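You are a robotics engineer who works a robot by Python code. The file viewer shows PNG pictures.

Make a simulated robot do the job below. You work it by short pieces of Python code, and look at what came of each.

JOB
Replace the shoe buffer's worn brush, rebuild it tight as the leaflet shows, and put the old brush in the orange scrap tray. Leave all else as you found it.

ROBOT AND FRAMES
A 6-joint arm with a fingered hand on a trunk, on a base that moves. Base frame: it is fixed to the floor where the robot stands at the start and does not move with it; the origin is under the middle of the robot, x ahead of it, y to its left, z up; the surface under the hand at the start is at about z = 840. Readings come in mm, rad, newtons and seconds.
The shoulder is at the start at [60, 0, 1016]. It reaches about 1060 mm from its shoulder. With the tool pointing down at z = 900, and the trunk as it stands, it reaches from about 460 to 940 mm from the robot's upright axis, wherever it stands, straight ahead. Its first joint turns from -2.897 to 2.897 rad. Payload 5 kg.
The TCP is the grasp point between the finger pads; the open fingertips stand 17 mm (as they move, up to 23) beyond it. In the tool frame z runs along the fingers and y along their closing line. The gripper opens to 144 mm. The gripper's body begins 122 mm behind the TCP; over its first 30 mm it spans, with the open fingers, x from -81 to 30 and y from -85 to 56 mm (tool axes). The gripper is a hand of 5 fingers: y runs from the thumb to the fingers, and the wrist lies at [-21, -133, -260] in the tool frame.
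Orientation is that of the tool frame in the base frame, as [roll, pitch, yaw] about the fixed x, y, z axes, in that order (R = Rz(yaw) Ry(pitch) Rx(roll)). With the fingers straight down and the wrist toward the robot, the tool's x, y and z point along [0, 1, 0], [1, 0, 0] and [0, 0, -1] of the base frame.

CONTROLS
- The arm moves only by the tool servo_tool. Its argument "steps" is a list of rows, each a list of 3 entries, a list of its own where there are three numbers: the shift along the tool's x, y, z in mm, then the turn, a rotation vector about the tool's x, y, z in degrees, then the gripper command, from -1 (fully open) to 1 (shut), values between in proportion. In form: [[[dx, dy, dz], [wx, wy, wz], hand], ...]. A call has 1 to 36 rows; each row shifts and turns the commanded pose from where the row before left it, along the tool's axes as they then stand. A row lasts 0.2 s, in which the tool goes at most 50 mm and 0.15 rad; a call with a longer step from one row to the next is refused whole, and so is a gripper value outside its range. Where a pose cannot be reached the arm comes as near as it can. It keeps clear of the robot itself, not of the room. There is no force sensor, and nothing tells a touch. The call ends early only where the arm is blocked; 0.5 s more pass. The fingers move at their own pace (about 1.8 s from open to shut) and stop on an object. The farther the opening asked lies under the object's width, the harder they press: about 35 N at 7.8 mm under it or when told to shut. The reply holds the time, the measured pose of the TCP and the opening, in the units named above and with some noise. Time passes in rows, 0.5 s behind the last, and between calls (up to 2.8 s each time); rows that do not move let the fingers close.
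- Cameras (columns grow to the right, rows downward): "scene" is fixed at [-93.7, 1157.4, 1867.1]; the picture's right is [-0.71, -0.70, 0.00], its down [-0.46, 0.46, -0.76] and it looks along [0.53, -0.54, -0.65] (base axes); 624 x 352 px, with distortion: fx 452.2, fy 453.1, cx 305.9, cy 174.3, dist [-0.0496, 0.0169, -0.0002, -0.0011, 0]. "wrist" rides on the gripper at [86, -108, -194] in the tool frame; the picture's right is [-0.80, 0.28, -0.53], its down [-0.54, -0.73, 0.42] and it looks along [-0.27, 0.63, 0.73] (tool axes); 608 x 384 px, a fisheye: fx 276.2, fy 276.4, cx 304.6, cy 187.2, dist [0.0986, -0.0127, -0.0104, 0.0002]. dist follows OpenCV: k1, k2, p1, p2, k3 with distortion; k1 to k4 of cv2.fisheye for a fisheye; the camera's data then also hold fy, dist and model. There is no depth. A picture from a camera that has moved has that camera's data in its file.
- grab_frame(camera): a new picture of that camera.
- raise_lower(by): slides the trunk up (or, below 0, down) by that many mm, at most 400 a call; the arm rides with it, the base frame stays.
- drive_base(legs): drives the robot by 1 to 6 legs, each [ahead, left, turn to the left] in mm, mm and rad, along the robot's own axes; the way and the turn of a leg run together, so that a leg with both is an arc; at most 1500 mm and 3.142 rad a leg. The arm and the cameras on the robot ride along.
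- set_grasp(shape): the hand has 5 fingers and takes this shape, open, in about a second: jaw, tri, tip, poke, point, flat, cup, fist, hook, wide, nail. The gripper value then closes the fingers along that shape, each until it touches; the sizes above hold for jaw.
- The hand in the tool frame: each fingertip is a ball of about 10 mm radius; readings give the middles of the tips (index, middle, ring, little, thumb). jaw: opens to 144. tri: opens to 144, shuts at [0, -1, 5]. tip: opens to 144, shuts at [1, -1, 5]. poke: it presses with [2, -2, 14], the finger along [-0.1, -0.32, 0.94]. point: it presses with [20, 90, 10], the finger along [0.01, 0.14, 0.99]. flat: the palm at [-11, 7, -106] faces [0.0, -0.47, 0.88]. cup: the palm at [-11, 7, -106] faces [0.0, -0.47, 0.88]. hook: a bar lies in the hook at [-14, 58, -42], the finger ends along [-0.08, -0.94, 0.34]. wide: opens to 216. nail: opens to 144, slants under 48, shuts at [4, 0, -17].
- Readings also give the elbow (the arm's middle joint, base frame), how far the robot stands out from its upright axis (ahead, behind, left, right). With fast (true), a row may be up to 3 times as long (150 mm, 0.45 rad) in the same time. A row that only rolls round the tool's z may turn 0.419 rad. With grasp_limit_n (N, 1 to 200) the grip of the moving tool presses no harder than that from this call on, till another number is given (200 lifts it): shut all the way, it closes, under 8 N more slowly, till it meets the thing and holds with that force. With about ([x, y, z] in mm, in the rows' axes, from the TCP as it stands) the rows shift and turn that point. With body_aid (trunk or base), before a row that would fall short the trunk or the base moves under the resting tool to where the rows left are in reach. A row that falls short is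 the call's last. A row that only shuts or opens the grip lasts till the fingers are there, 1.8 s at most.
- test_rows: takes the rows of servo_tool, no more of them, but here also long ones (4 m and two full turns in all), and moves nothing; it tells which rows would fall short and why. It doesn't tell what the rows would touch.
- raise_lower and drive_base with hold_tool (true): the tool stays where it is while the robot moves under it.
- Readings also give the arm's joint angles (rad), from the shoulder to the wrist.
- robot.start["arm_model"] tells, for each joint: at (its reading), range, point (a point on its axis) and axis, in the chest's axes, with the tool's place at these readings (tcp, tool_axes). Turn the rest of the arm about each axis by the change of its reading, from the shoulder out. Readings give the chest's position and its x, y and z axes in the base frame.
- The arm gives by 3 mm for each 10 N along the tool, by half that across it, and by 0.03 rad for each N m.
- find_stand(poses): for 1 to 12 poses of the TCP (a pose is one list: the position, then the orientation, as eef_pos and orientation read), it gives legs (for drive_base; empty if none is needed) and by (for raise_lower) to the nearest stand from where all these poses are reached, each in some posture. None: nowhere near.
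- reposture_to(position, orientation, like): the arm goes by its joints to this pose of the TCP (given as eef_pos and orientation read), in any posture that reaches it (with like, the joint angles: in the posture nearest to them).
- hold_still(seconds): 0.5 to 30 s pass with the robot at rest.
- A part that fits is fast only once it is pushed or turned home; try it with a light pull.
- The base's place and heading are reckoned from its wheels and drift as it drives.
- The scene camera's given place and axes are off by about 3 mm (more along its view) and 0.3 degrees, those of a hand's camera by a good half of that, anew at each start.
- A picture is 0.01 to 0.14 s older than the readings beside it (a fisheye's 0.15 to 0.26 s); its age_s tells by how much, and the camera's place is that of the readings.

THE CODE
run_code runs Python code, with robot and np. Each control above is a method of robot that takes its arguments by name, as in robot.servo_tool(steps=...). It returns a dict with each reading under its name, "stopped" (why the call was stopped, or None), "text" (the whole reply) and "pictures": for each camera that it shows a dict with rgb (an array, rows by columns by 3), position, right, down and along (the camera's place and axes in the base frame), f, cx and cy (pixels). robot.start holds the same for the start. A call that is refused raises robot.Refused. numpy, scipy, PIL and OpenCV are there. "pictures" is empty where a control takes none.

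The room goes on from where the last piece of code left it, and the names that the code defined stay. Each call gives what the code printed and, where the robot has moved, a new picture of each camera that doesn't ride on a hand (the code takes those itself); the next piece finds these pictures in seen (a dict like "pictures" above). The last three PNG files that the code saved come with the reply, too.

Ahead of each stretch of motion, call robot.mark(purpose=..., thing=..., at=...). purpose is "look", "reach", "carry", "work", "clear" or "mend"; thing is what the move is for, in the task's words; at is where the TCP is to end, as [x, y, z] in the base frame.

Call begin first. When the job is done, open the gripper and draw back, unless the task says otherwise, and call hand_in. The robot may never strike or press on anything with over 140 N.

Request:
begin()

```text
The code runs in /workdir/runs/start0.
clock: 0.0
eef_pos: [520.3, 139.6, 1206.6]
orientation: [-3.141, 0.0, 1.57]
opening: 143.8
shape: jaw
fingertips: [[9.5, 81.1, 5.2], [-15.6, 82.3, 5.9], [-38.6, 82.4, -0.1], [-60.8, 80.7, -26.0], [0.1, -83.0, 2.7]]
joint angles: [-0.344, -0.258, 0.0, 1.677, -0.597, 1.316, 0.01]
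elbow: [10.3, -17.7, 1370.0]
trunk travel left (down, up): [-425.0, 165.0]
robot x, y, heading: [-1.9, -1.2, 0.0]
stands out: [628.0, 319.0, 319.0, 319.0]
chest position: [0.4, 1.7, 1015.1]
chest axes: [[1.0, 0.0, -0.0004], [0.0, 1.0, -0.0007], [0.0004, 0.0007, 1.0]]
at 0 s; pictures: scene
```

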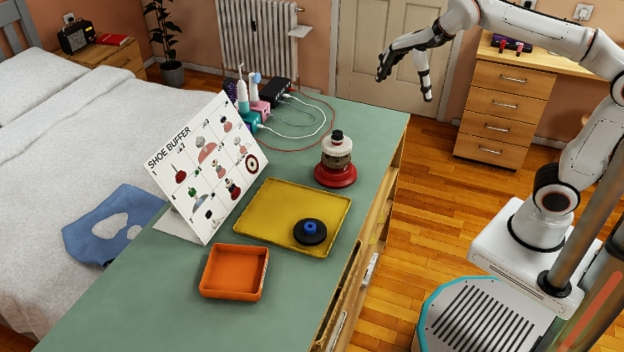

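```python
from PIL import Image
import cv2, json
print(robot.start.keys())
print(robot.start['arm_model'])
s=robot.grab_frame(camera='scene'); w=robot.grab_frame(camera='wrist')
print(s.keys()); print(w['text'])
S=s['pictures']['scene']; W=w['pictures']['wrist']
for P in (S,W):
    print({k:v for k,v in P.items() if k!='rgb'})
Image.fromarray(S['rgb']).resize((1872,1056),Image.LANCZOS).save('s0.png')
Image.fromarray(W['rgb']).resize((1824,1152),Image.LANCZOS).save('w0.png')
Image.fromarray(S['rgb'][80:260,130:380]).resize((1500,1080),Image.LANCZOS).save('s0c.png')
```

```text
dict_keys(['stopped', 'text', 'clock', 'eef_pos', 'orientation', 'opening', 'shape', 'fingertips', 'joint angles', 'elbow', 'trunk travel left (down, up)', 'robot x, y, heading', 'stands out', 'chest position', 'chest axes', 'pictures', 'arm_model'])
{'at': [-0.34348, -0.25848, 0.0, 1.67691, -0.59638, 1.31615, 0.01047], 'range': [[-2.86234, 2.86234], [-1.46608, 2.05949], [0.0, 0.0], [0.03491, 2.56563], [-2.86234, 2.86234], [-2.86234, 2.86234], [-3.00197, 3.00197]], 'point': [[59.7, -0.6, -171.4], [59.6, -0.7, 0.3], [34.0, -9.9, 102.8], [10.0, -18.6, 352.2], [126.5, 23.0, 410.9], [386.2, 115.9, 453.4], [428.3, 115.9, 397.5]], 'axis': [[0.0004, 0.0007, -1.0], [-0.3367, 0.9416, 0.0005], [0.0, 0.0, 0.0], [-0.3367, 0.9416, 0.0005], [0.9306, 0.3327, 0.1523], [0.2939, 0.8662, -0.4041], [0.6022, 0.0006, -0.7984]], 'slides': [False, False, False, False, False, False, False], 'tcp': [519.6, 137.4, 193.3], 'tool_axes': [[0.0, 1.0, 0.0008], [1.0, 0.0, 0.0005], [0.0005, 0.0008, -1.0]]}
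dict_keys(['stopped', 'text', 'taken', 'pictures'])
taken
{'position': array([ -93.7, 1157.4, 1867.1]), 'right': array([-0.71  , -0.7042,  0.    ]), 'down': array([-0.4607,  0.4645, -0.7563]), 'along': array([ 0.5326, -0.537 , -0.6542]), 'f': 452.2, 'cx': 305.9, 'cy': 174.3, 'fy': 453.1, 'dist': array([-0.0496,  0.0169, -0.0002, -0.0011,  0.    ]), 'model': 'radial', 'age_s': 0.026}
{'position': array([ 412.4,  224.4, 1402.7]), 'right': array([ 0.2828, -0.7959,  0.5353]), 'down': array([-0.7262, -0.5422, -0.4227]), 'along': array([ 0.6267, -0.2692, -0.7313]), 'f': 276.2, 'cx': 304.6, 'cy': 187.2, 'fy': 276.4, 'dist': array([ 0.0986, -0.0127, -0.0104,  0.0002]), 'model': 'fisheye', 'age_s': 0.185}
at 0 s; pictures: s0.png, w0.png, s0c.png
```

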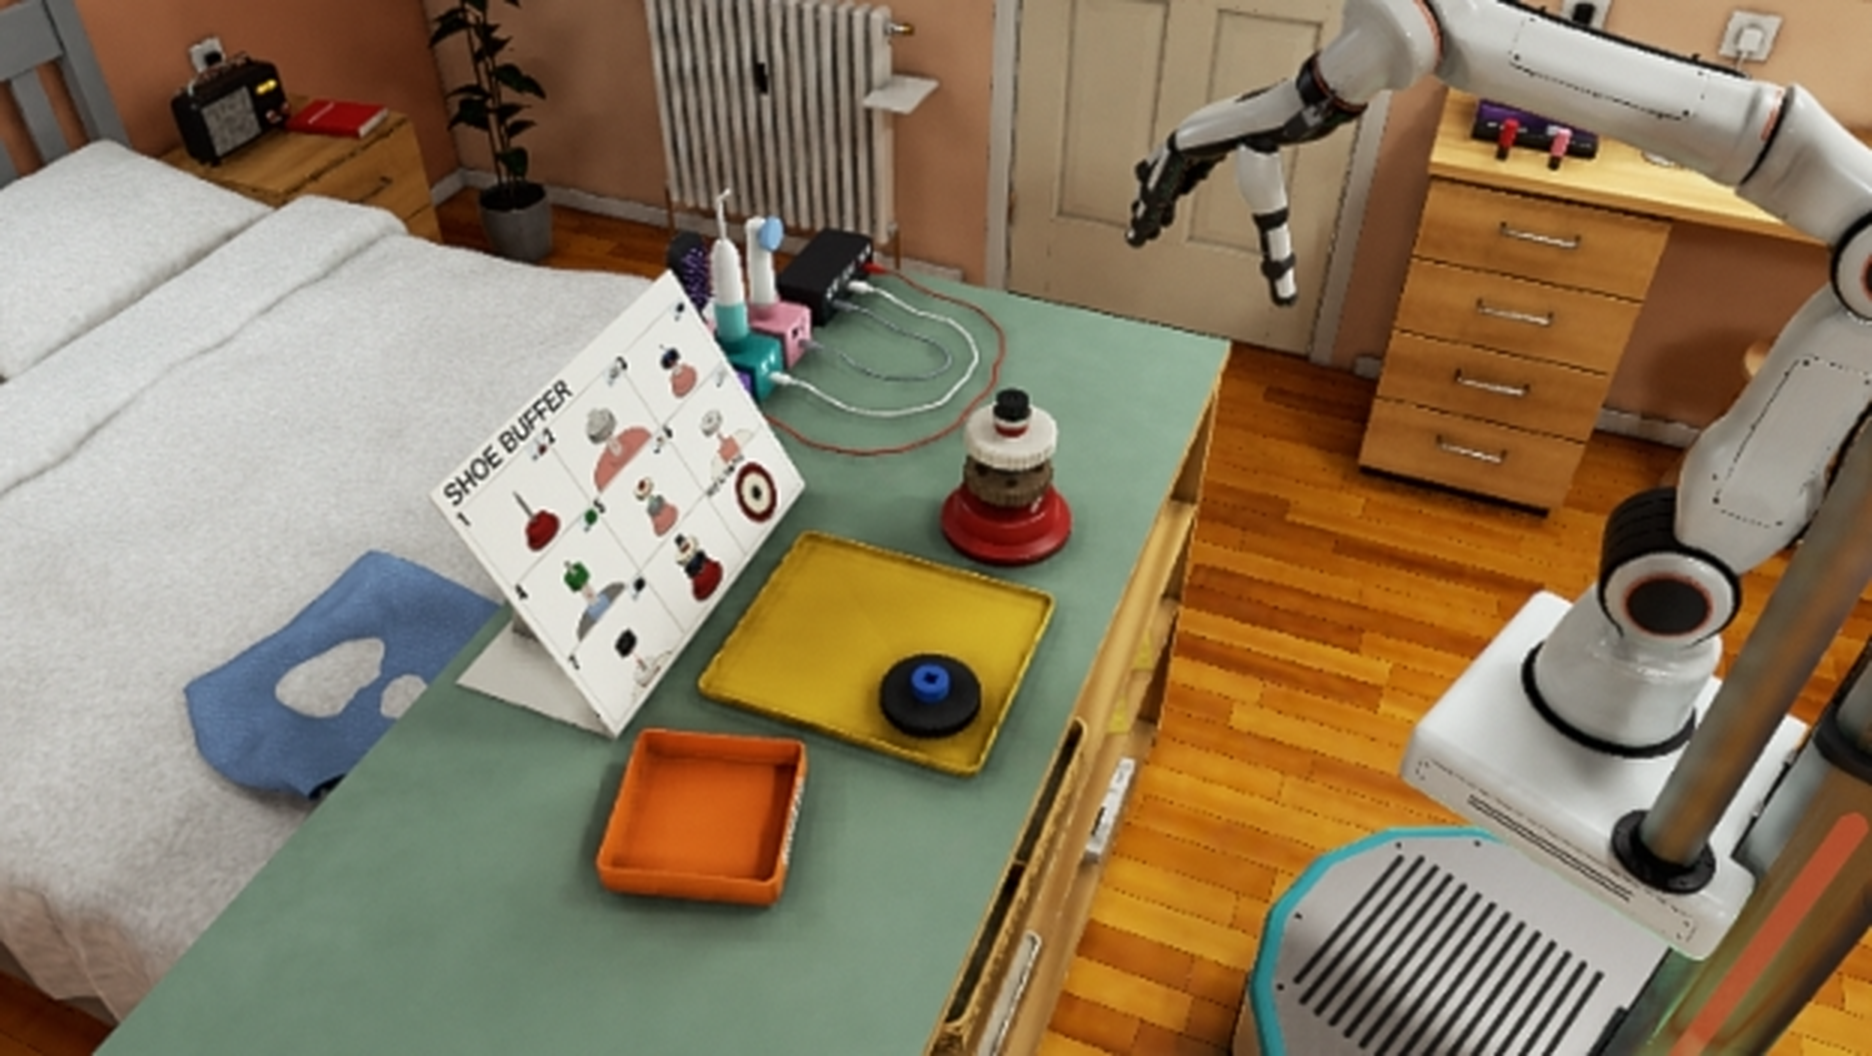

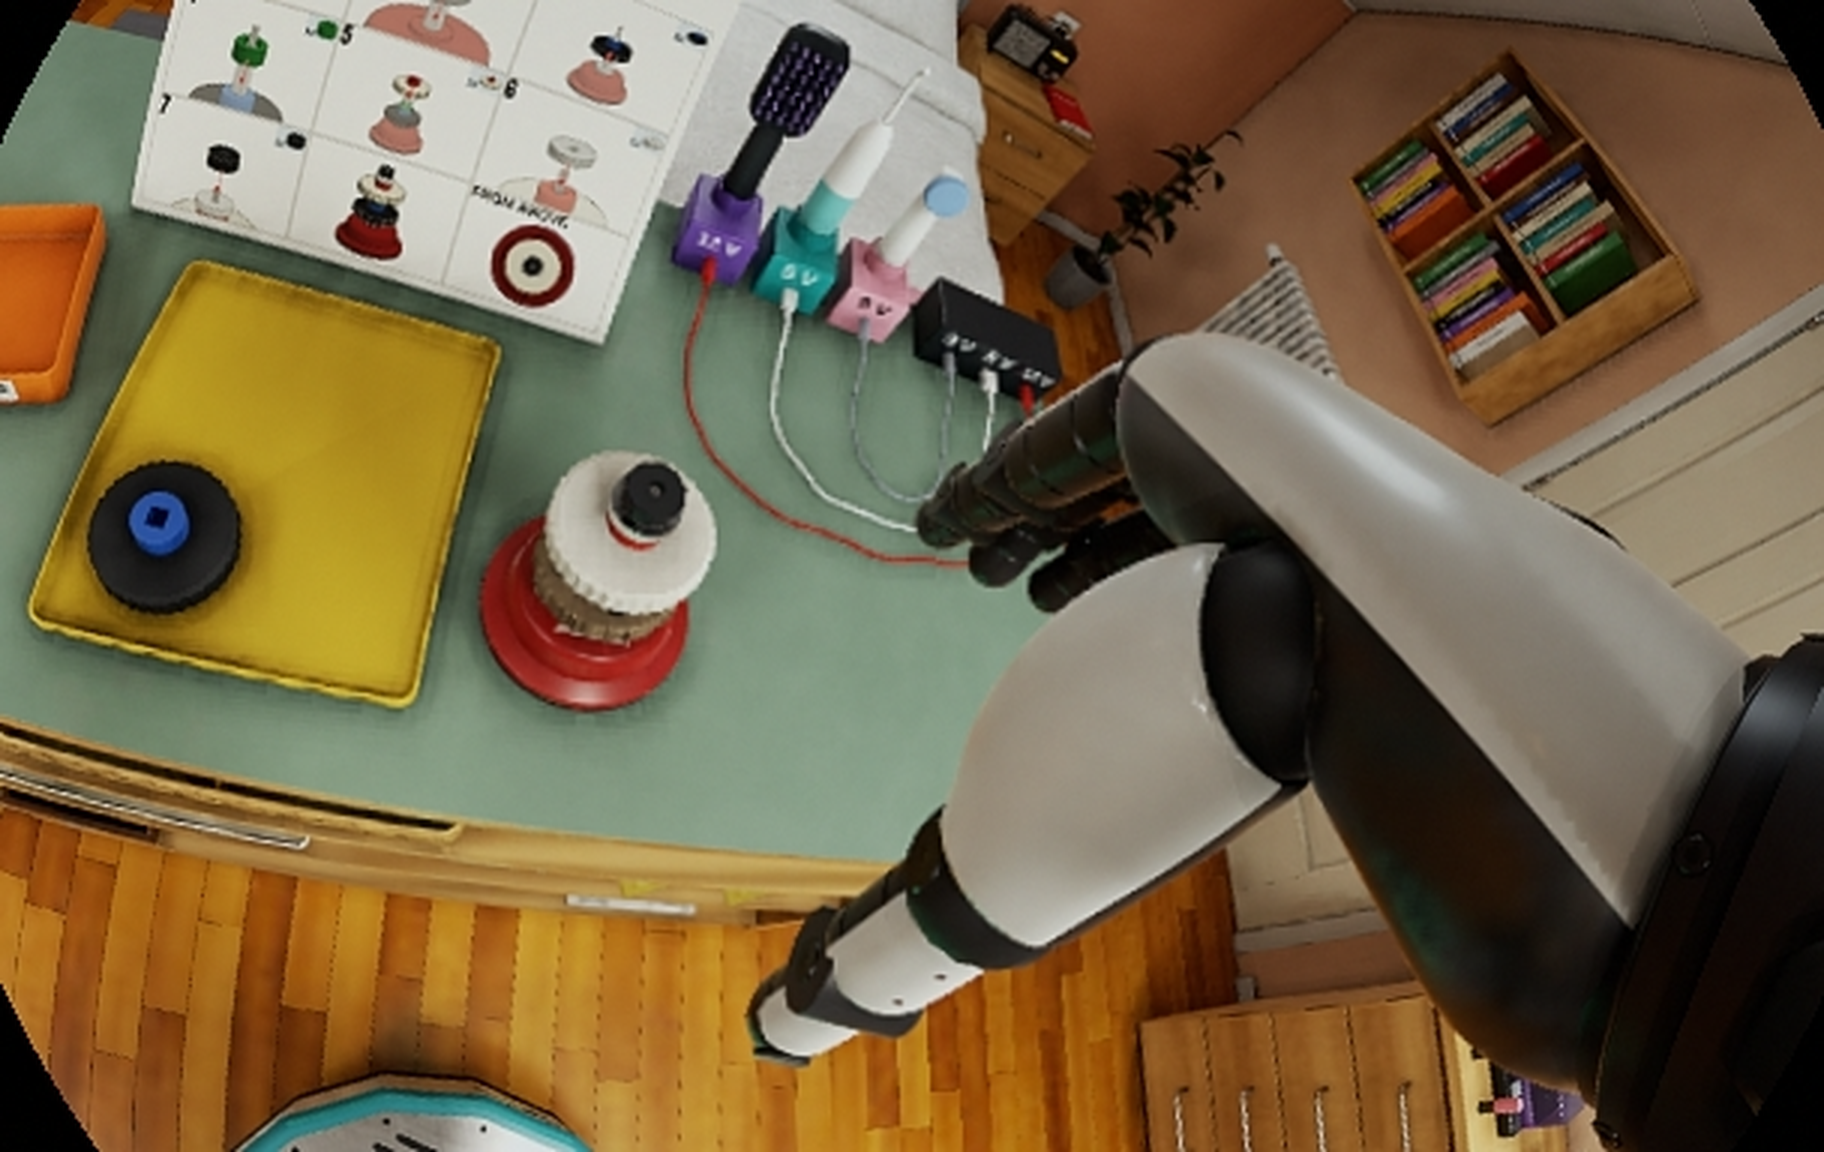

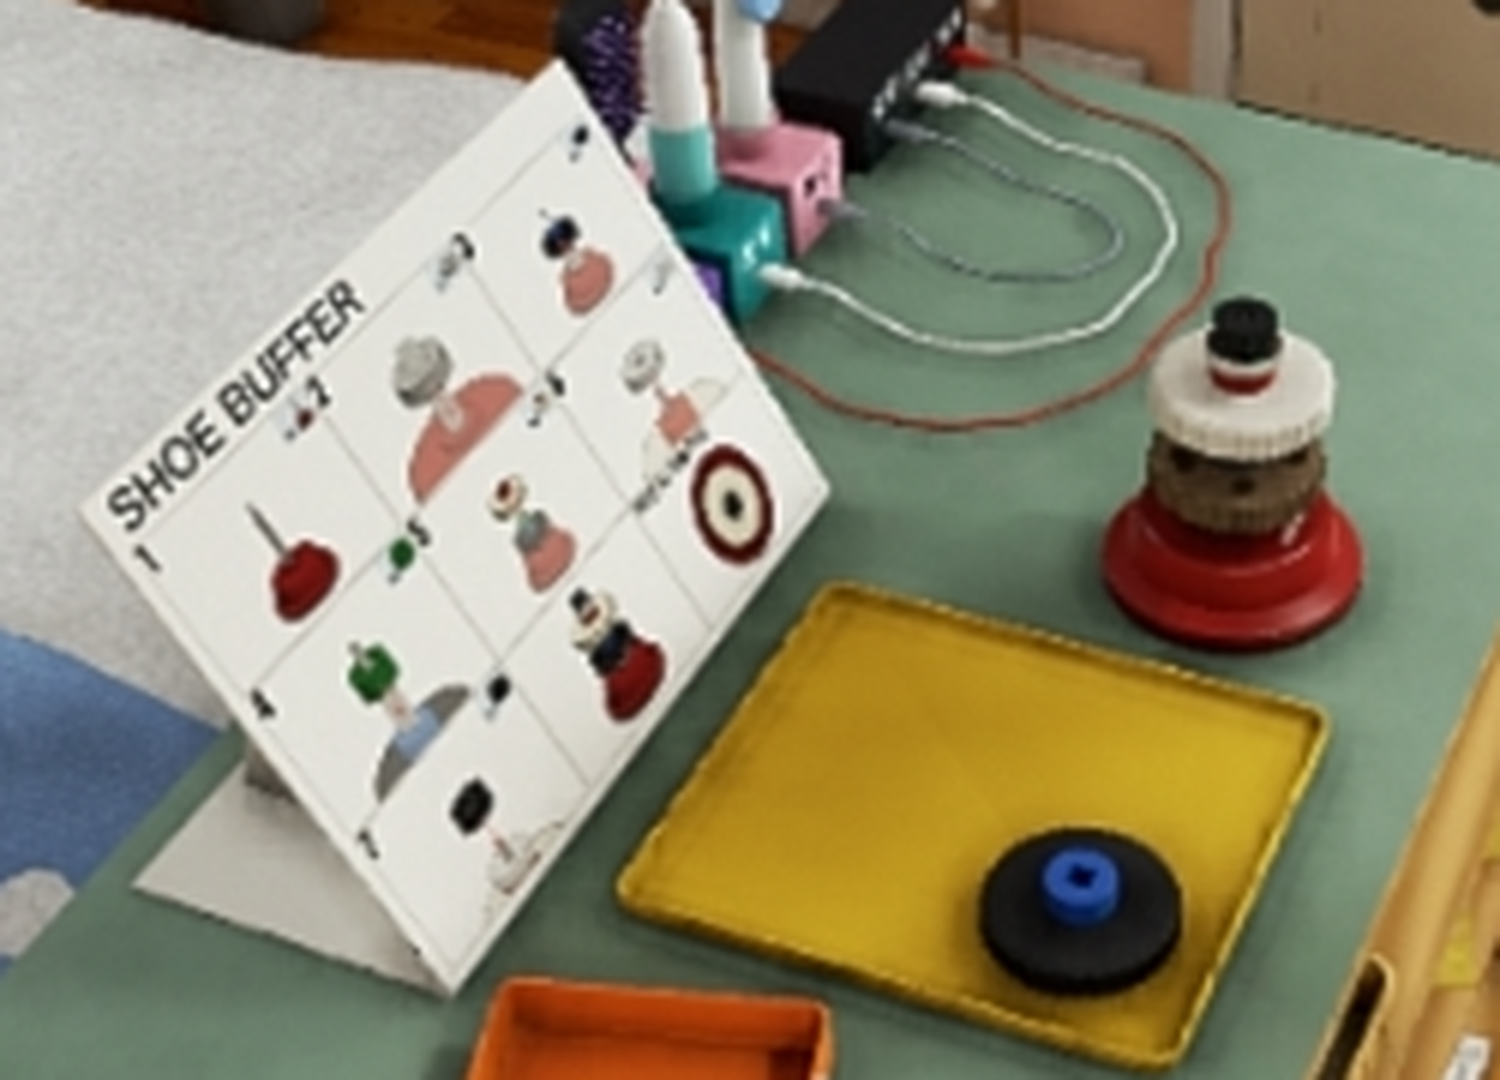

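```python
from scipy.spatial.transform import Rotation as Rot
from scipy.optimize import least_squares
def K(P): return np.array([[P['f'],0,P['cx']],[0,P['fy'],P['cy']],[0,0,1.]])
def Rc(P):
    M=np.array([P['right'],P['down'],P['along']],float)
    u,_,vt=np.linalg.svd(M); return u@vt
def proj(P,X):
    X=np.atleast_2d(np.array(X,float)); c=(X-P['position'])@Rc(P).T
    if P['model']=='fisheye':
        r=np.hypot(c[:,0],c[:,1]); th=np.arctan2(r,c[:,2]); k=P['dist']
        td=th*(1+k[0]*th**2+k[1]*th**4+k[2]*th**6+k[3]*th**8)
        s=td/np.maximum(r,1e-9)
        return np.stack([P['f']*c[:,0]*s+P['cx'],P['fy']*c[:,1]*s+P['cy']],1)
    else:
        x=c[:,0]/c[:,2]; y=c[:,1]/c[:,2]; k1,k2,p1,p2,k3=P['dist']; r2=x*x+y*y
        d=1+k1*r2+k2*r2**2+k3*r2**3
        xd=x*d+2*p1*x*y+p2*(r2+2*x*x); yd=y*d+p1*(r2+2*y*y)+2*p2*x*y
        return np.stack([P['f']*xd+P['cx'],P['fy']*yd+P['cy']],1)
def ray(P,uv):
    uv=np.atleast_2d(np.array(uv,float))
    if P['model']=='fisheye':
        x=(uv[:,0]-P['cx'])/P['f']; y=(uv[:,1]-P['cy'])/P['fy']; td=np.hypot(x,y); th=td.copy(); k=P['dist']
        for _ in range(30):
            f=th*(1+k[0]*th**2+k[1]*th**4+k[2]*th**6+k[3]*th**8)-td
            df=1+3*k[0]*th**2+5*k[1]*th**4+7*k[2]*th**6+9*k[3]*th**8
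            th-=f/df
        s=np.sin(th)/np.maximum(td,1e-9); c=np.stack([x*s,y*s,np.cos(th)],1)
    else:
        p=cv2.undistortPoints(uv.reshape(-1,1,2),K(P),np.array(P['dist'],float)).reshape(-1,2)
        c=np.c_[p,np.ones(len(p))]; c/=np.linalg.norm(c,axis=1)[:,None]
    return c@Rc(P)
def onz(P,uv,z):
    d=ray(P,uv); t=(z-P['position'][2])/d[:,2]; return P['position']+d*t[:,None]
def tri(obs):
    A=np.zeros((3,3)); b=np.zeros(3); L=[]
    for P,uv in obs:
        d=ray(P,uv)[0]; M=np.eye(3)-np.outer(d,d); A+=M; b+=M@P['position']; L.append((M,P['position']))
    X=np.linalg.solve(A,b); return X,[round(float(np.linalg.norm(M@(X-p))),1) for M,p in L]
def avg(cam,n=8):
    Ps=[robot.grab_frame(camera=cam)['pictures'][cam] for _ in range(n)]
    P=dict(Ps[-1]); P['rgb']=np.clip(np.mean([p['rgb'].astype(float) for p in Ps],0)+.5,0,255).astype(np.uint8)
    for k in ('position','right','down','along'): P[k]=np.mean([p[k] for p in Ps],0)
    return P
def crop(P,x0,y0,x1,y1,k,name,gamma=1.0):
    im=P['rgb'][y0:y1,x0:x1]
    if gamma!=1: im=(255*(im/255.)**gamma).astype(np.uint8)
    im=cv2.resize(im,None,fx=k,fy=k,interpolation=cv2.INTER_CUBIC)
    if name: Image.fromarray(im).save(name)
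    return im
def u3(x,y,k=3,x0=0,y0=0): return [(x+.5)/k-.5+x0,(y+.5)/k-.5+y0]
S0=avg('scene',12); W0=avg('wrist',12)
np.set_printoptions(precision=1,suppress=True)
pts={'knobtop':((1012,399),(655,491)),'newhole':((930,679),(158,517)),'leafBL':((613,738),(133,208)),'leafBR':((804,485),(603,343)),
'trayFL':((700,690),(193,262)),'trayFR':((805,533),(501,343)),'trayNL':((975,772),(30,615)),'trayNR':((1055,598),(410,706))}
for k,(a,b) in pts.items():
    print(k,*tri([(S0,u3(*a)),(W0,u3(*b))]))
crop(W0,140,130,260,250,9,'a.png',0.8)
crop(S0,300,115,375,200,13,'b.png',0.8)
crop(W0,30,0,260,125,8,'c.png')
```

```text
knobtop [ 677.9  239.5 1014.1] [3.1, 3.1]
newhole [547.5 500.1 873.1] [4.4, 4.4]
leafBL [738.2 750.9 834.9] [3.5, 3.5]
leafBR [896.2 358.3 839.4] [4.1, 4.1]
trayFL [723.  655.  845.1] [6.4, 6.4]
trayFR [827.6 419.1 845. ] [6.1, 6.1]
trayNL [451.5 538.1 845.9] [5.4, 5.4]
trayNR [550.5 301.4 844.7] [2.9, 2.9]
at 0 s; pictures: a.png, b.png, c.png
```

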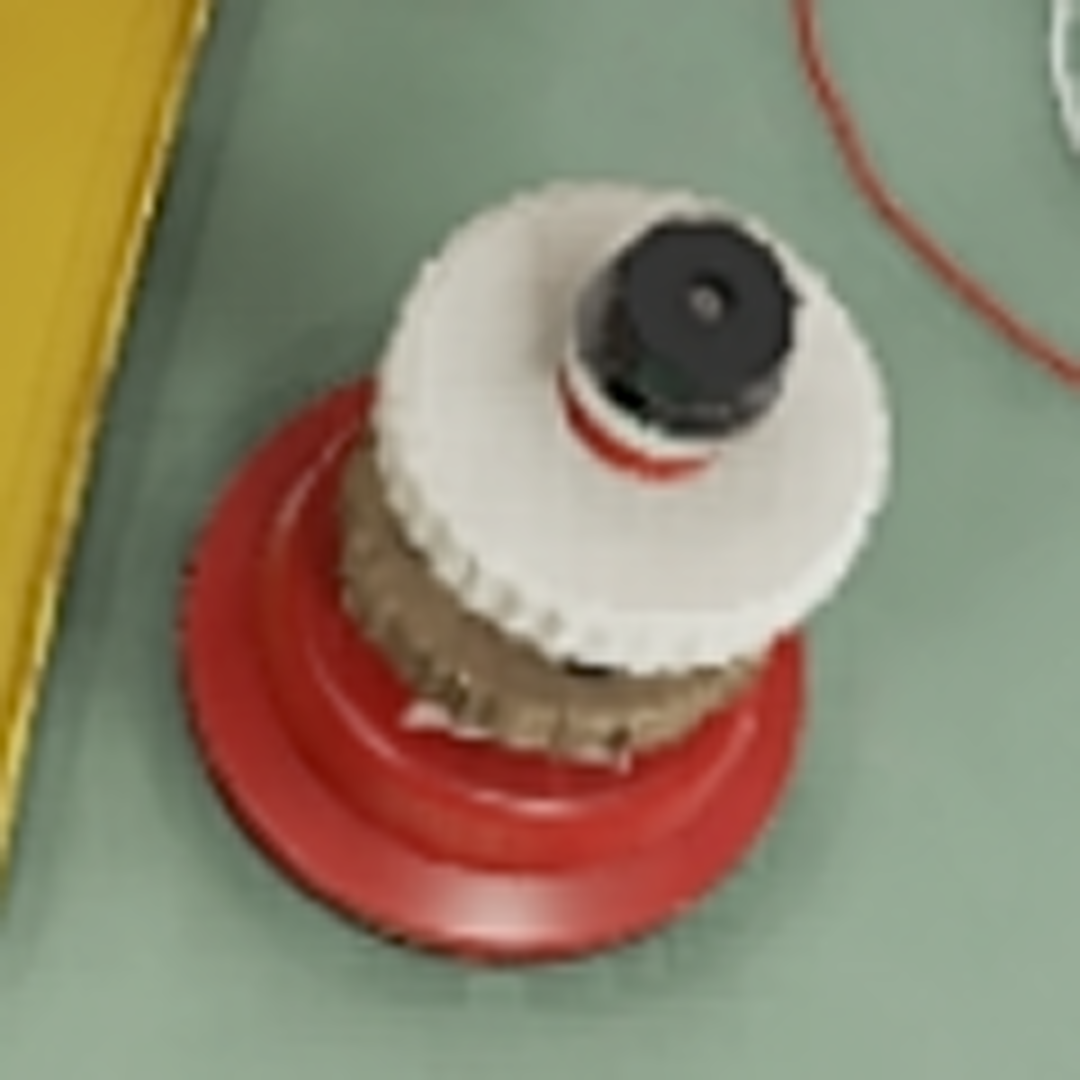

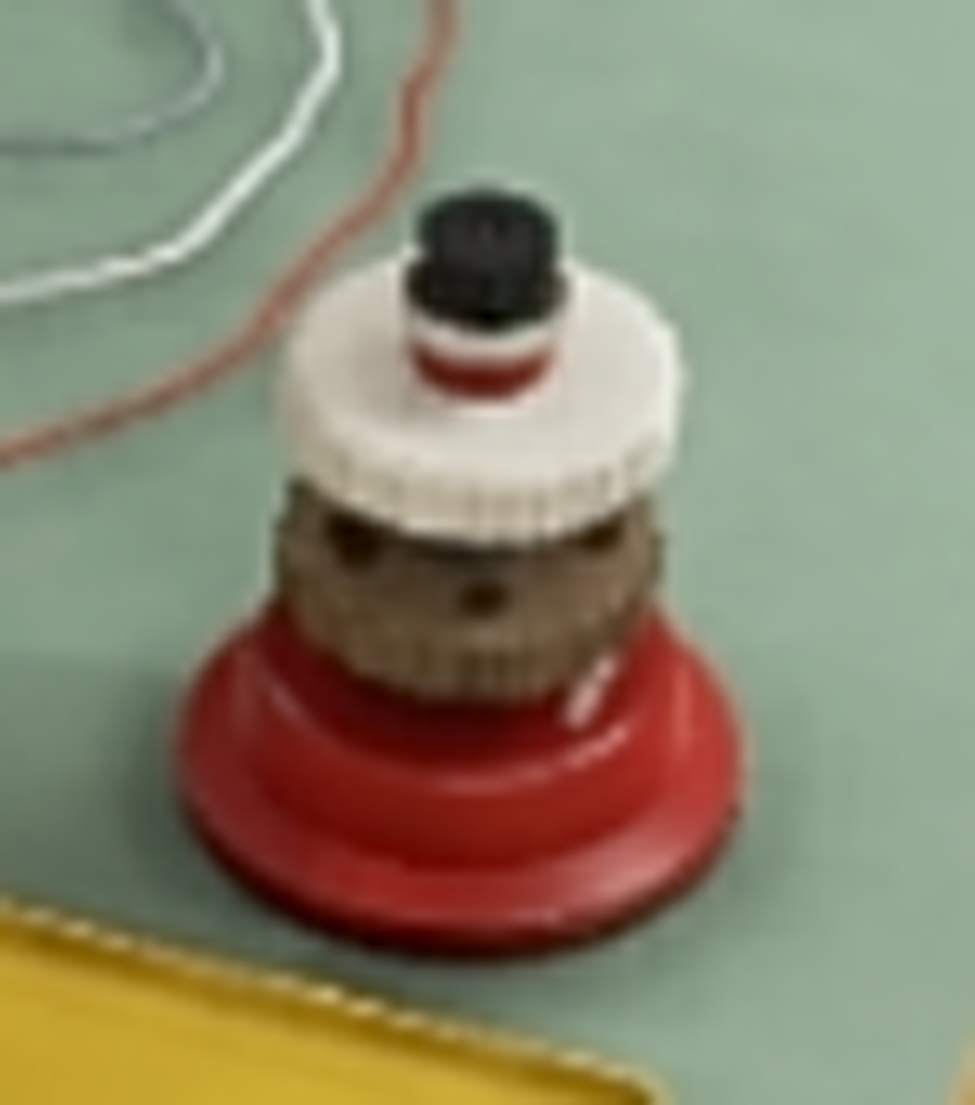

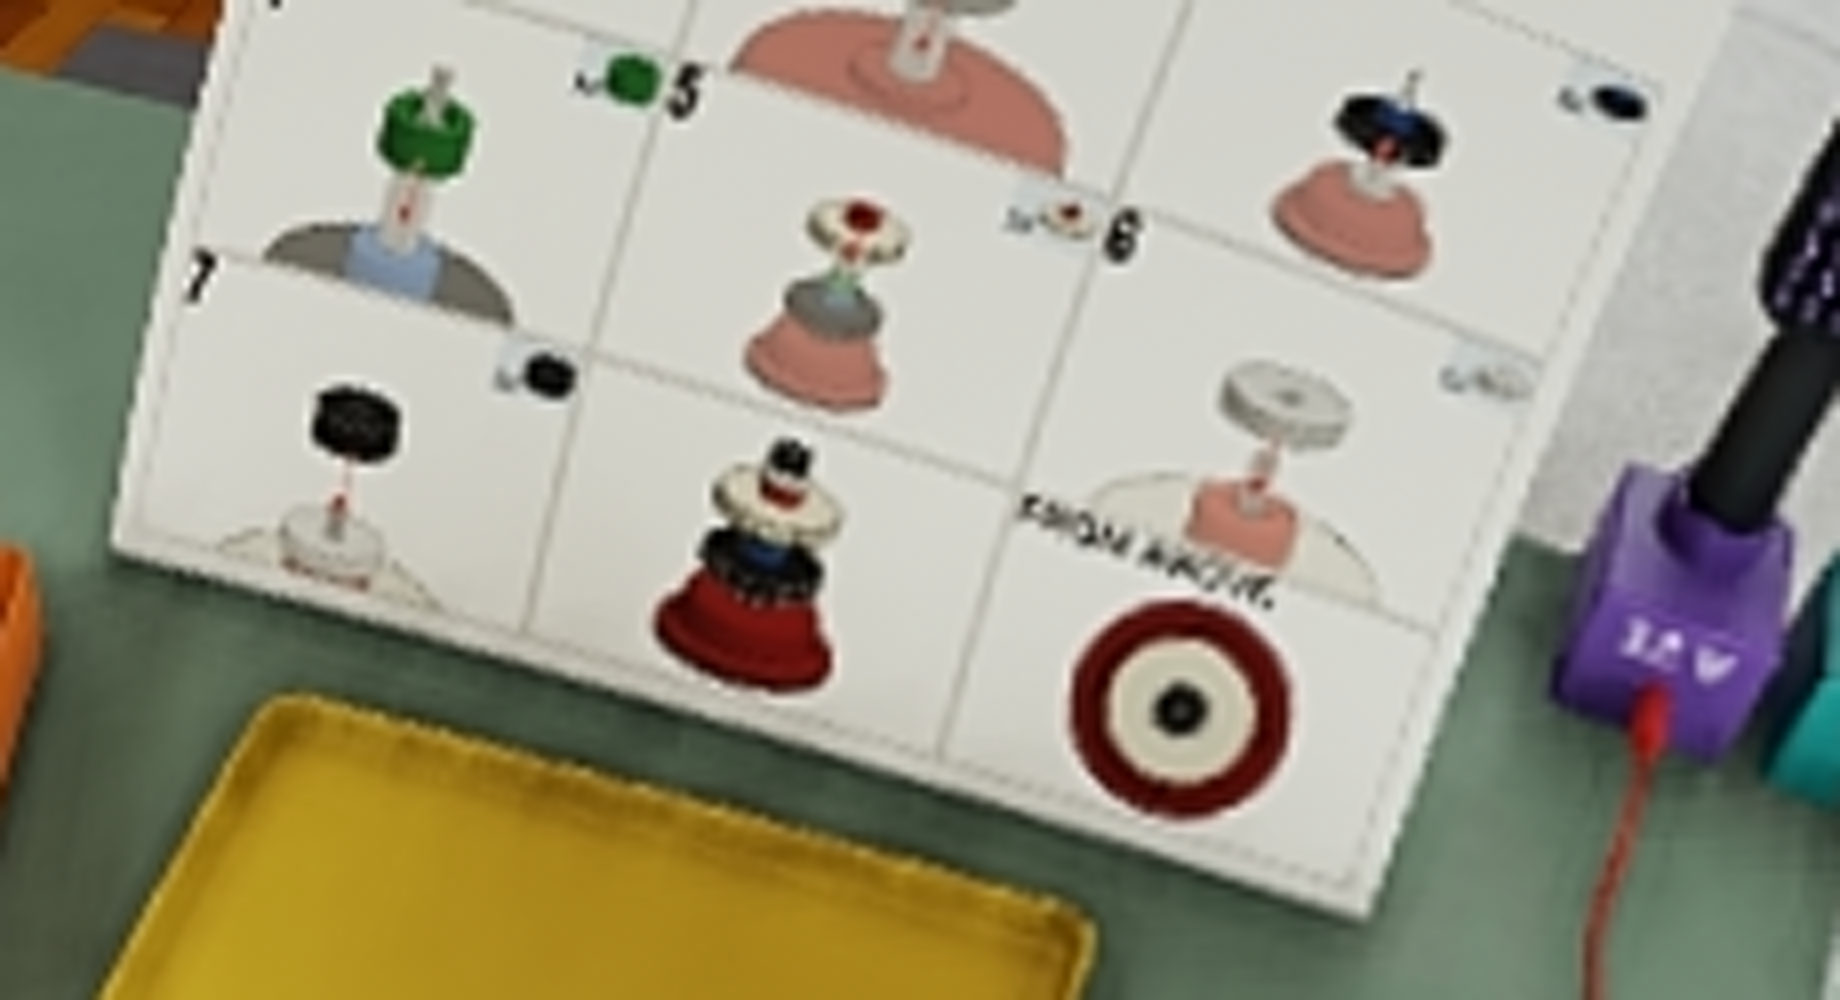

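```python
src=np.float32([u3(430,492),u3(672,268),u3(804,485),u3(613,738)])
H=cv2.getPerspectiveTransform(src,np.float32([[0,0],[1500,0],[1500,1050],[0,1050]]))
Image.fromarray(cv2.warpPerspective(S0['rgb'],H,(1500,1050),flags=cv2.INTER_CUBIC)).save('a.png')
def circ(c,r,z,n=90):
    t=np.linspace(0,2*np.pi,n); return np.c_[c[0]+r*np.cos(t),c[1]+r*np.sin(t),np.full(n,z)]
def overlay(P,box,k,curves,name,gamma=0.8,pts=()):
    x0,y0,x1,y1=box; im=crop(P,x0,y0,x1,y1,k,None,gamma).copy()
    cols=[(0,255,255),(255,0,255),(0,255,0),(255,128,0),(0,90,255),(255,255,0)]
    for i,C in enumerate(curves):
        q=(proj(P,C)-[x0,y0]+.5)*k-.5
        cv2.polylines(im,[np.int32(q*16)],False,cols[i%6],1,cv2.LINE_AA,4)
    for X in pts:
        q=((proj(P,X)-[x0,y0]+.5)*k-.5)[0]; cv2.drawMarker(im,tuple(np.int32(q)),(255,255,0),cv2.MARKER_CROSS,12,1)
    if name: Image.fromarray(im).save(name)
    return im
c=(678,239.5)
cur=[circ(c,16,1014),circ(c,19,995),circ(c,18,980),circ(c,50,975),circ(c,50,957),circ(c,50,920),circ(c,78,845)]
overlay(W0,(140,130,260,250),9,cur,'b.png'); overlay(S0,(300,115,375,200),13,cur,'c.png');
```

```text
at 0 s; pictures: a.png, b.png, c.png
```

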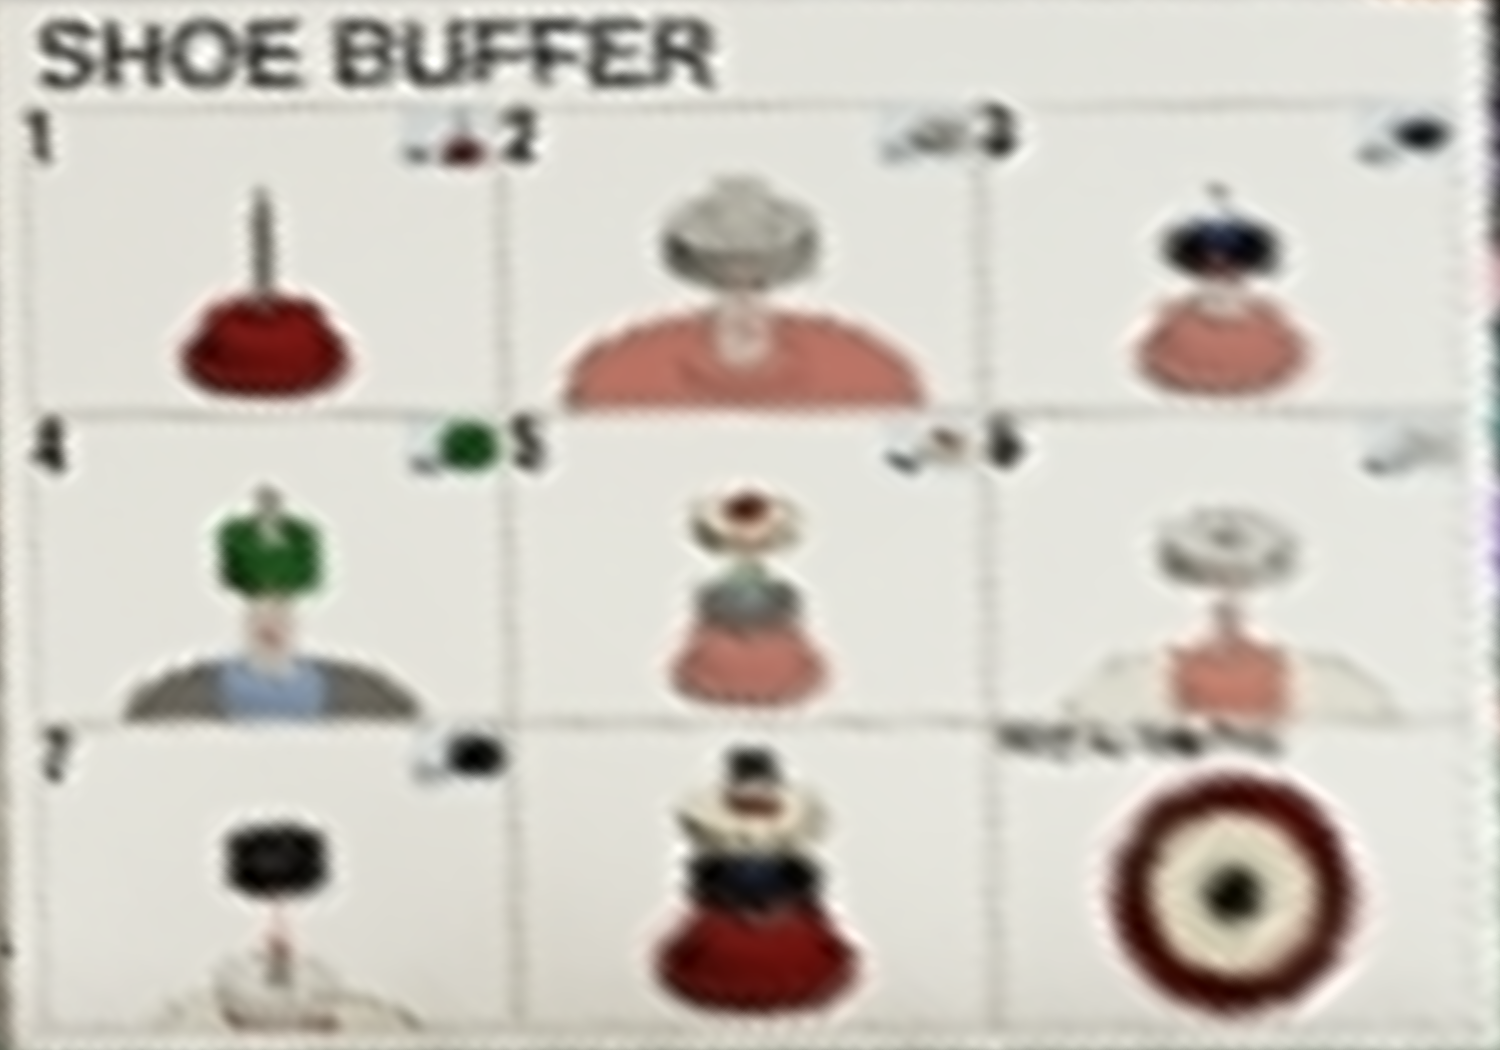

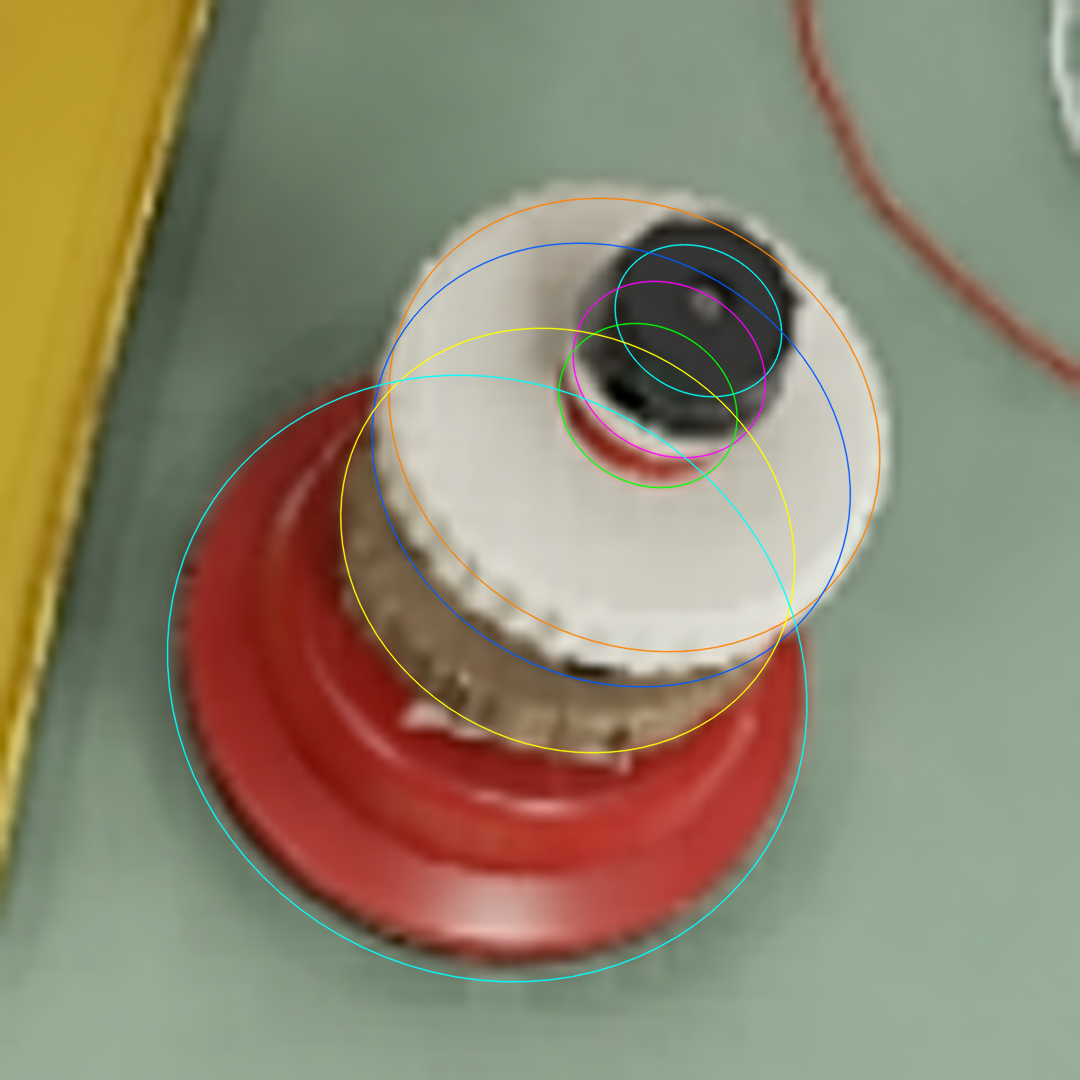

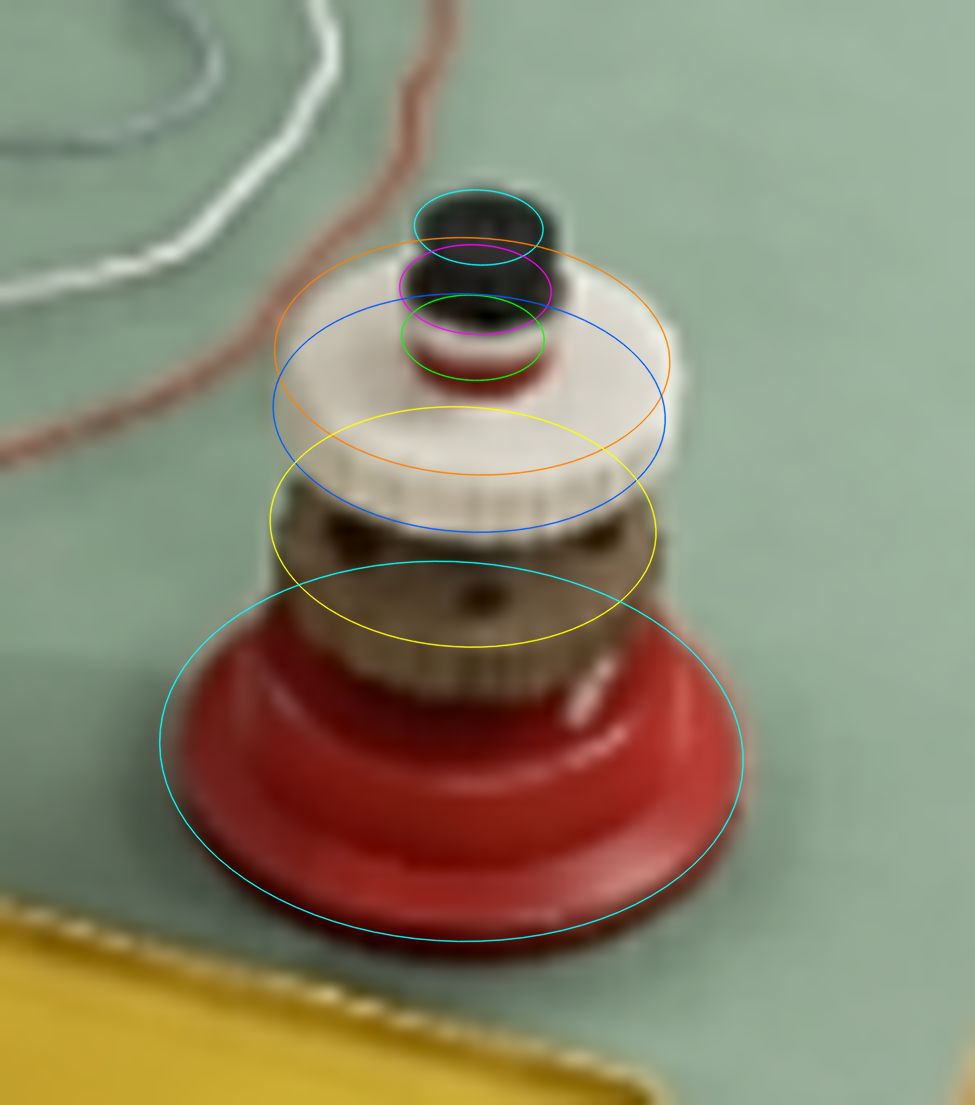

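```python
for k,uv in {'oFL':(640,732),'oFR':(806,742),'oNR':(778,884),'oNL':(598,866)}.items():
    print(k,onz(S0,u3(*uv),875))
print('orange corner wrist',tri([(S0,u3(640,732)),(W0,u3(102,205))]), tri([(S0,u3(806,742)),(W0,u3(62,378))]))
for k,uv in {'TL':(430,492),'TR':(672,268)}.items():
    print(k,onz(S0,u3(*uv),1090))
AM=robot.start['arm_model']
q0=np.array(AM['at']); AX=np.array(AM['axis']); PT=np.array(AM['point']); RG=np.array(AM['range'])
R0=Rot.from_matrix(np.array(AM['tool_axes']).T).as_matrix(); p0=np.array(AM['tcp'])
def fk(q,chest=np.array([0.4,1.7,1015.1]),full=False):
    R=np.eye(3); t=np.zeros(3); pts=[]
    for i in range(7):
        pts.append(R@PT[i]+t+chest)
        if i==2: continue
        a=AX[i]/np.linalg.norm(AX[i]); Ri=Rot.from_rotvec(a*(q[i]-q0[i])).as_matrix()
        t=t+R@(PT[i]-Ri@PT[i]); R=R@Ri
    if full: return R@p0+t+chest,R@R0,np.array(pts)
    return R@p0+t+chest,R@R0
IDX=[0,1,3,4,5,6]
def ik(p,R,qs,chest=np.array([0.4,1.7,1015.1])):
    def f(x):
        q=np.zeros(7); q[IDX]=x; pp,RR=fk(q,chest)
        return np.r_[pp-p,300*Rot.from_matrix(RR@R.T).as_rotvec()]
    x0=np.clip(np.array(qs)[IDX],RG[IDX,0]+1e-4,RG[IDX,1]-1e-4)
    r=least_squares(f,x0,bounds=(RG[IDX,0],RG[IDX,1])); q=np.zeros(7); q[IDX]=r.x
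    return q,np.linalg.norm(r.fun)
def Rd(psi): # fingers down; psi = heading (deg) of the closing line (tool y), CCW from base x
    a=np.radians(psi); y=np.array([np.cos(a),np.sin(a),0]); z=np.array([0,0,-1.]); return np.c_[np.cross(y,z),y,z]
np.set_printoptions(precision=2,suppress=True)
for sg in (1,-1):
    q=q0.copy()
    for psi in range(0,sg*260,sg*20):
        q,e=ik(np.array([678,240,1010.]),Rd(psi),q); print(psi,q,round(e,1))
```

```text
oFL [[689.4 744.4 875. ]]
oFR [[568.3 641.  875. ]]
oNR [[467.6 762.8 875. ]]
oNL [[592.3 861.5 875. ]]
orange corner wrist (array([701.8, 741.1, 868.3]), [5.6, 5.6]) (array([580.4, 635.9, 865.3]), [4.8, 4.8])
TL [[ 883.8  799.6 1090. ]]
TR [[1044.4  403.3 1090. ]]
0 [-0.42  0.25  0.    1.6  -0.6   0.84  0.42] 0.0
20 [-0.33  0.25  0.    1.61 -0.18  0.74 -0.22] 0.0
40 [-0.25  0.3   0.    1.54  0.17  0.86 -0.89] 0.0
60 [-0.2   0.4   0.    1.41  0.28  1.13 -1.41] 0.0
80 [-0.17  0.53  0.    1.21  0.22  1.46 -1.82] 0.0
100 [-0.17  0.71  0.    0.93  0.06  1.84 -2.2 ] 0.0
120 [-0.19  0.96  0.    0.5  -0.25  2.37 -2.66] 0.0
140 [-0.23  0.94  0.    0.54 -0.41  2.48 -3.  ] 34.9
160 [-0.32  0.78  0.    0.82 -0.39  2.22 -3.  ] 105.4
180 [-0.44  0.65  0.    1.05 -0.46  2.   -3.  ] 175.1
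200 [-0.57  0.53  0.    1.3  -0.6   1.76 -3.  ] 235.1
220 [-0.68  0.43  0.    1.58 -0.81  1.5  -3.  ] 279.7
240 [-0.72  0.36  0.    1.86 -1.08  1.23 -3.  ] 305.1
0 [-0.42  0.25  0.    1.6  -0.6   0.84  0.42] 0.0
-20 [-0.5   0.32  0.    1.52 -0.89  1.1   0.82] 0.0
-40 [-0.55  0.42  0.    1.37 -1.07  1.42  1.04] 0.0
-60 [-0.57  0.57  0.    1.16 -1.2   1.79  1.15] 0.0
-80 [-0.57  0.75  0.    0.86 -1.39  2.21  1.13] 0.0
-100 [-0.54  0.97  0.    0.49 -1.84  2.86  0.82] 5.9
-120 [-0.51  0.91  0.    0.61 -1.69  2.86  1.18] 39.9
-140 [-0.45  0.88  0.    0.66 -1.49  2.86  1.53] 63.9
-160 [-0.4   0.88  0.    0.66 -1.27  2.86  1.89] 73.9
-180 [-0.33  0.91  0.    0.6  -1.06  2.86  2.25] 68.6
-200 [-0.27  0.97  0.    0.49 -0.86  2.86  2.61] 49.5
-220 [-0.22  1.08  0.    0.3  -0.71  2.86  2.98] 22.0
-240 [-0.15  1.08  0.    0.31 -0.65  2.86  3.  ] 84.1
at 0 s; pictures: none, as the robot has not moved
```

```python
Ps=[robot.grab_frame(camera='wrist')['pictures']['wrist'] for _ in range(6)]
np.set_printoptions(precision=4,suppress=True)
for P in Ps: print(P['position'],P['right'],P['along'],P['age_s'])
print(robot.start['eef_pos'],robot.start['orientation'])
print(robot.test_rows(steps=[[[0,0,0],[0,0,0],-1]]))
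np.set_printoptions(precision=2,suppress=True)
def yawrange(p,dz,step=5):
    out=[]
    ch=np.array([0.4,1.7,1015.1+dz])
    qa,e=ik(np.array(p,float),Rd(20),q0,ch)
    if e>0.5: return None
    for sg in (-1,1):
        q=qa.copy(); last=20
        for psi in range(20,sg*300,sg*step):
            q,e=ik(np.array(p,float),Rd(psi),q,ch)
            if e>0.5: break
            last=psi
        out.append(last)
    return out
for dz in (-100,0,80,150):
    print(dz,[yawrange(p,dz) for p in ([678,240,1010],[678,240,1080],[678,240,920],[547,500,860],[700,560,860],[740,460,860],[582,752,870])])
```

```text
[ 412.4  224.4 1402.7] [ 0.2828 -0.7959  0.5353] [ 0.6267 -0.2692 -0.7313] 0.185
[ 412.4  224.4 1402.7] [ 0.2828 -0.7959  0.5353] [ 0.6267 -0.2692 -0.7313] 0.185
[ 412.4  224.4 1402.7] [ 0.2828 -0.7959  0.5353] [ 0.6267 -0.2692 -0.7313] 0.185
[ 412.4  224.4 1402.7] [ 0.2828 -0.7959  0.5353] [ 0.6267 -0.2692 -0.7313] 0.185
[ 412.4  224.4 1402.7] [ 0.2828 -0.7959  0.5353] [ 0.6267 -0.2692 -0.7313] 0.185
[ 412.4  224.4 1402.7] [ 0.2828 -0.7959  0.5353] [ 0.6267 -0.2692 -0.7313] 0.185
[520.3, 139.6, 1206.6] [-3.141, 0.0, 1.57]
{'stopped': None, 'text': 'every row is in reach\nfingertips at the last pose, as now bent (base frame): [[601.0, 147.0, 1204.0], [602.0, 122.0, 1203.0], [603.0, 99.0, 1209.0], [600.0, 77.0, 1235.0], [437.0, 138.0, 1206.0]]', 'every row is in reach': '', 'fingertips at the last pose, as now bent (base frame)': [[601.0, 147.0, 1204.0], [602.0, 122.0, 1203.0], [603.0, 99.0, 1209.0], [600.0, 77.0, 1235.0], [437.0, 138.0, 1206.0]], 'pictures': {}}
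-100 [[-75, 100], [-60, 85], [-95, 120], [-65, 140], [0, 65], [-25, 70], None]
0 [[-95, 120], [-85, 110], [-110, 135], [-75, 150], [-10, 75], [-30, 80], None]
80 [[-105, 130], [-95, 125], [-120, 135], [-80, 150], [-15, 80], [-35, 85], None]
150 [[-115, 135], [-105, 130], [-125, 140], [-75, 150], [-15, 80], [-35, 85], None]
at 0 s; pictures: scene
```

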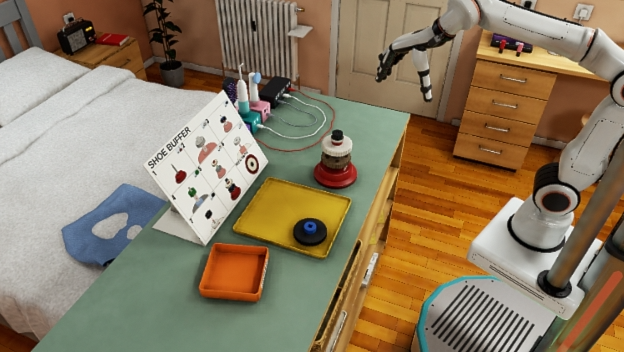

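```python
E=onz(S0,[u3(1228,343),u3(1130,575),u3(925,1050)],838); print(E)
d=(E[2]-E[0])[:2]; d/=np.linalg.norm(d); n=np.array([d[1],-d[0]]); print(n,E[:,:2]@n)
def yawrange2(p,off,step=5):
    out=[]; ch=np.array([0.4,1.7,1015.1])+off
    p=np.array(p,float); h=int(round(np.degrees(np.arctan2(p[1]-ch[1],p[0]-ch[0]))/5)*5)
    qq=q0.copy(); qq[0]=-np.radians(h)
    qa,e=ik(p,Rd(h),qq,ch)
    if e>0.5: return None
    for sg in (-1,1):
        q=qa.copy(); last=h
        for psi in range(h,sg*300,sg*step):
            q,e=ik(p,Rd(psi),q,ch)
            if e>0.5: break
            last=psi
        out.append(last)
    return out
for off in ([0,0,0],[0,0,100],[0,200,0],[40,200,0],[40,200,100],[60,160,60]):
    print(off,round(np.dot(n,E[0,:2]-off[:2])-319),[yawrange2(p,np.array(off)) for p in ([678,240,1010],[678,240,1080],[678,240,920],[547,500,860],[700,560,860],[740,460,860],[582,750,880],[570,735,880])])
```

```text
[[ 709.18 -256.95  838.  ]
 [ 515.98  208.67  838.  ]
 [ 285.27  767.84  838.  ]]
[0.92 0.38] [557.11 556.56 557.11]
[0, 0, 0] 238 [[-95, 120], [-85, 110], [-110, 135], [-75, 150], [-10, 75], [-30, 80], None, None]
[0, 0, 100] 238 [[-110, 135], [-100, 125], [-120, 135], [-80, 150], [-15, 80], [-35, 85], None, [30, 65]]
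[0, 200, 0] 162 [[-125, 115], [-110, 110], [-145, 120], [-190, 150], [-75, 115], [-85, 110], [-45, 120], [-55, 130]]
[40, 200, 0] 125 [[-135, 115], [-120, 110], [-220, 120], [-185, 150], [-90, 130], [-100, 130], [-55, 135], [-65, 140]]
[40, 200, 100] 125 [[-220, 120], [-145, 120], [-215, 125], [-60, 250], [-90, 135], [-105, 130], [-60, 140], [-70, 145]]
[60, 160, 60] 122 [[-160, 125], [-130, 120], [-215, 125], [-180, 160], [-85, 135], [-100, 135], [-45, 135], [-55, 140]]
at 0 s; pictures: none, as the robot has not moved
```

```python
def ortho(P,xr,yr,z,res=1.0,gamma=1):
    xs=np.arange(xr[1],xr[0],-res); ys=np.arange(yr[1],yr[0],-res)
    X,Y=np.meshgrid(xs,ys,indexing='ij'); Q=np.c_[X.ravel(),Y.ravel(),np.full(X.size,z)]
    uv=proj(P,Q); front=((Q-P['position'])@Rc(P)[2])>0; uv[~front]=-10
    uv=uv.reshape(X.shape+(2,)).astype(np.float32)
    im=cv2.remap(P['rgb'],uv[...,0],uv[...,1],cv2.INTER_CUBIC)
    if gamma!=1: im=(255*(im/255.)**gamma).astype(np.uint8)
    return im
ims=[]
for P in (S0,W0):
    im=ortho(P,(-500,800),(-500,1000),0,2).copy()
    for c_,col in (((0,0),(0,255,255)),((20,200),(0,255,0))):
        cv2.circle(im,(int((1000-c_[1])/2),int((800-c_[0])/2)),160,col,1)
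    ims.append(im)
Image.fromarray(np.hstack(ims)).save('a.png')
```

```text
at 0 s; pictures: a.png
```

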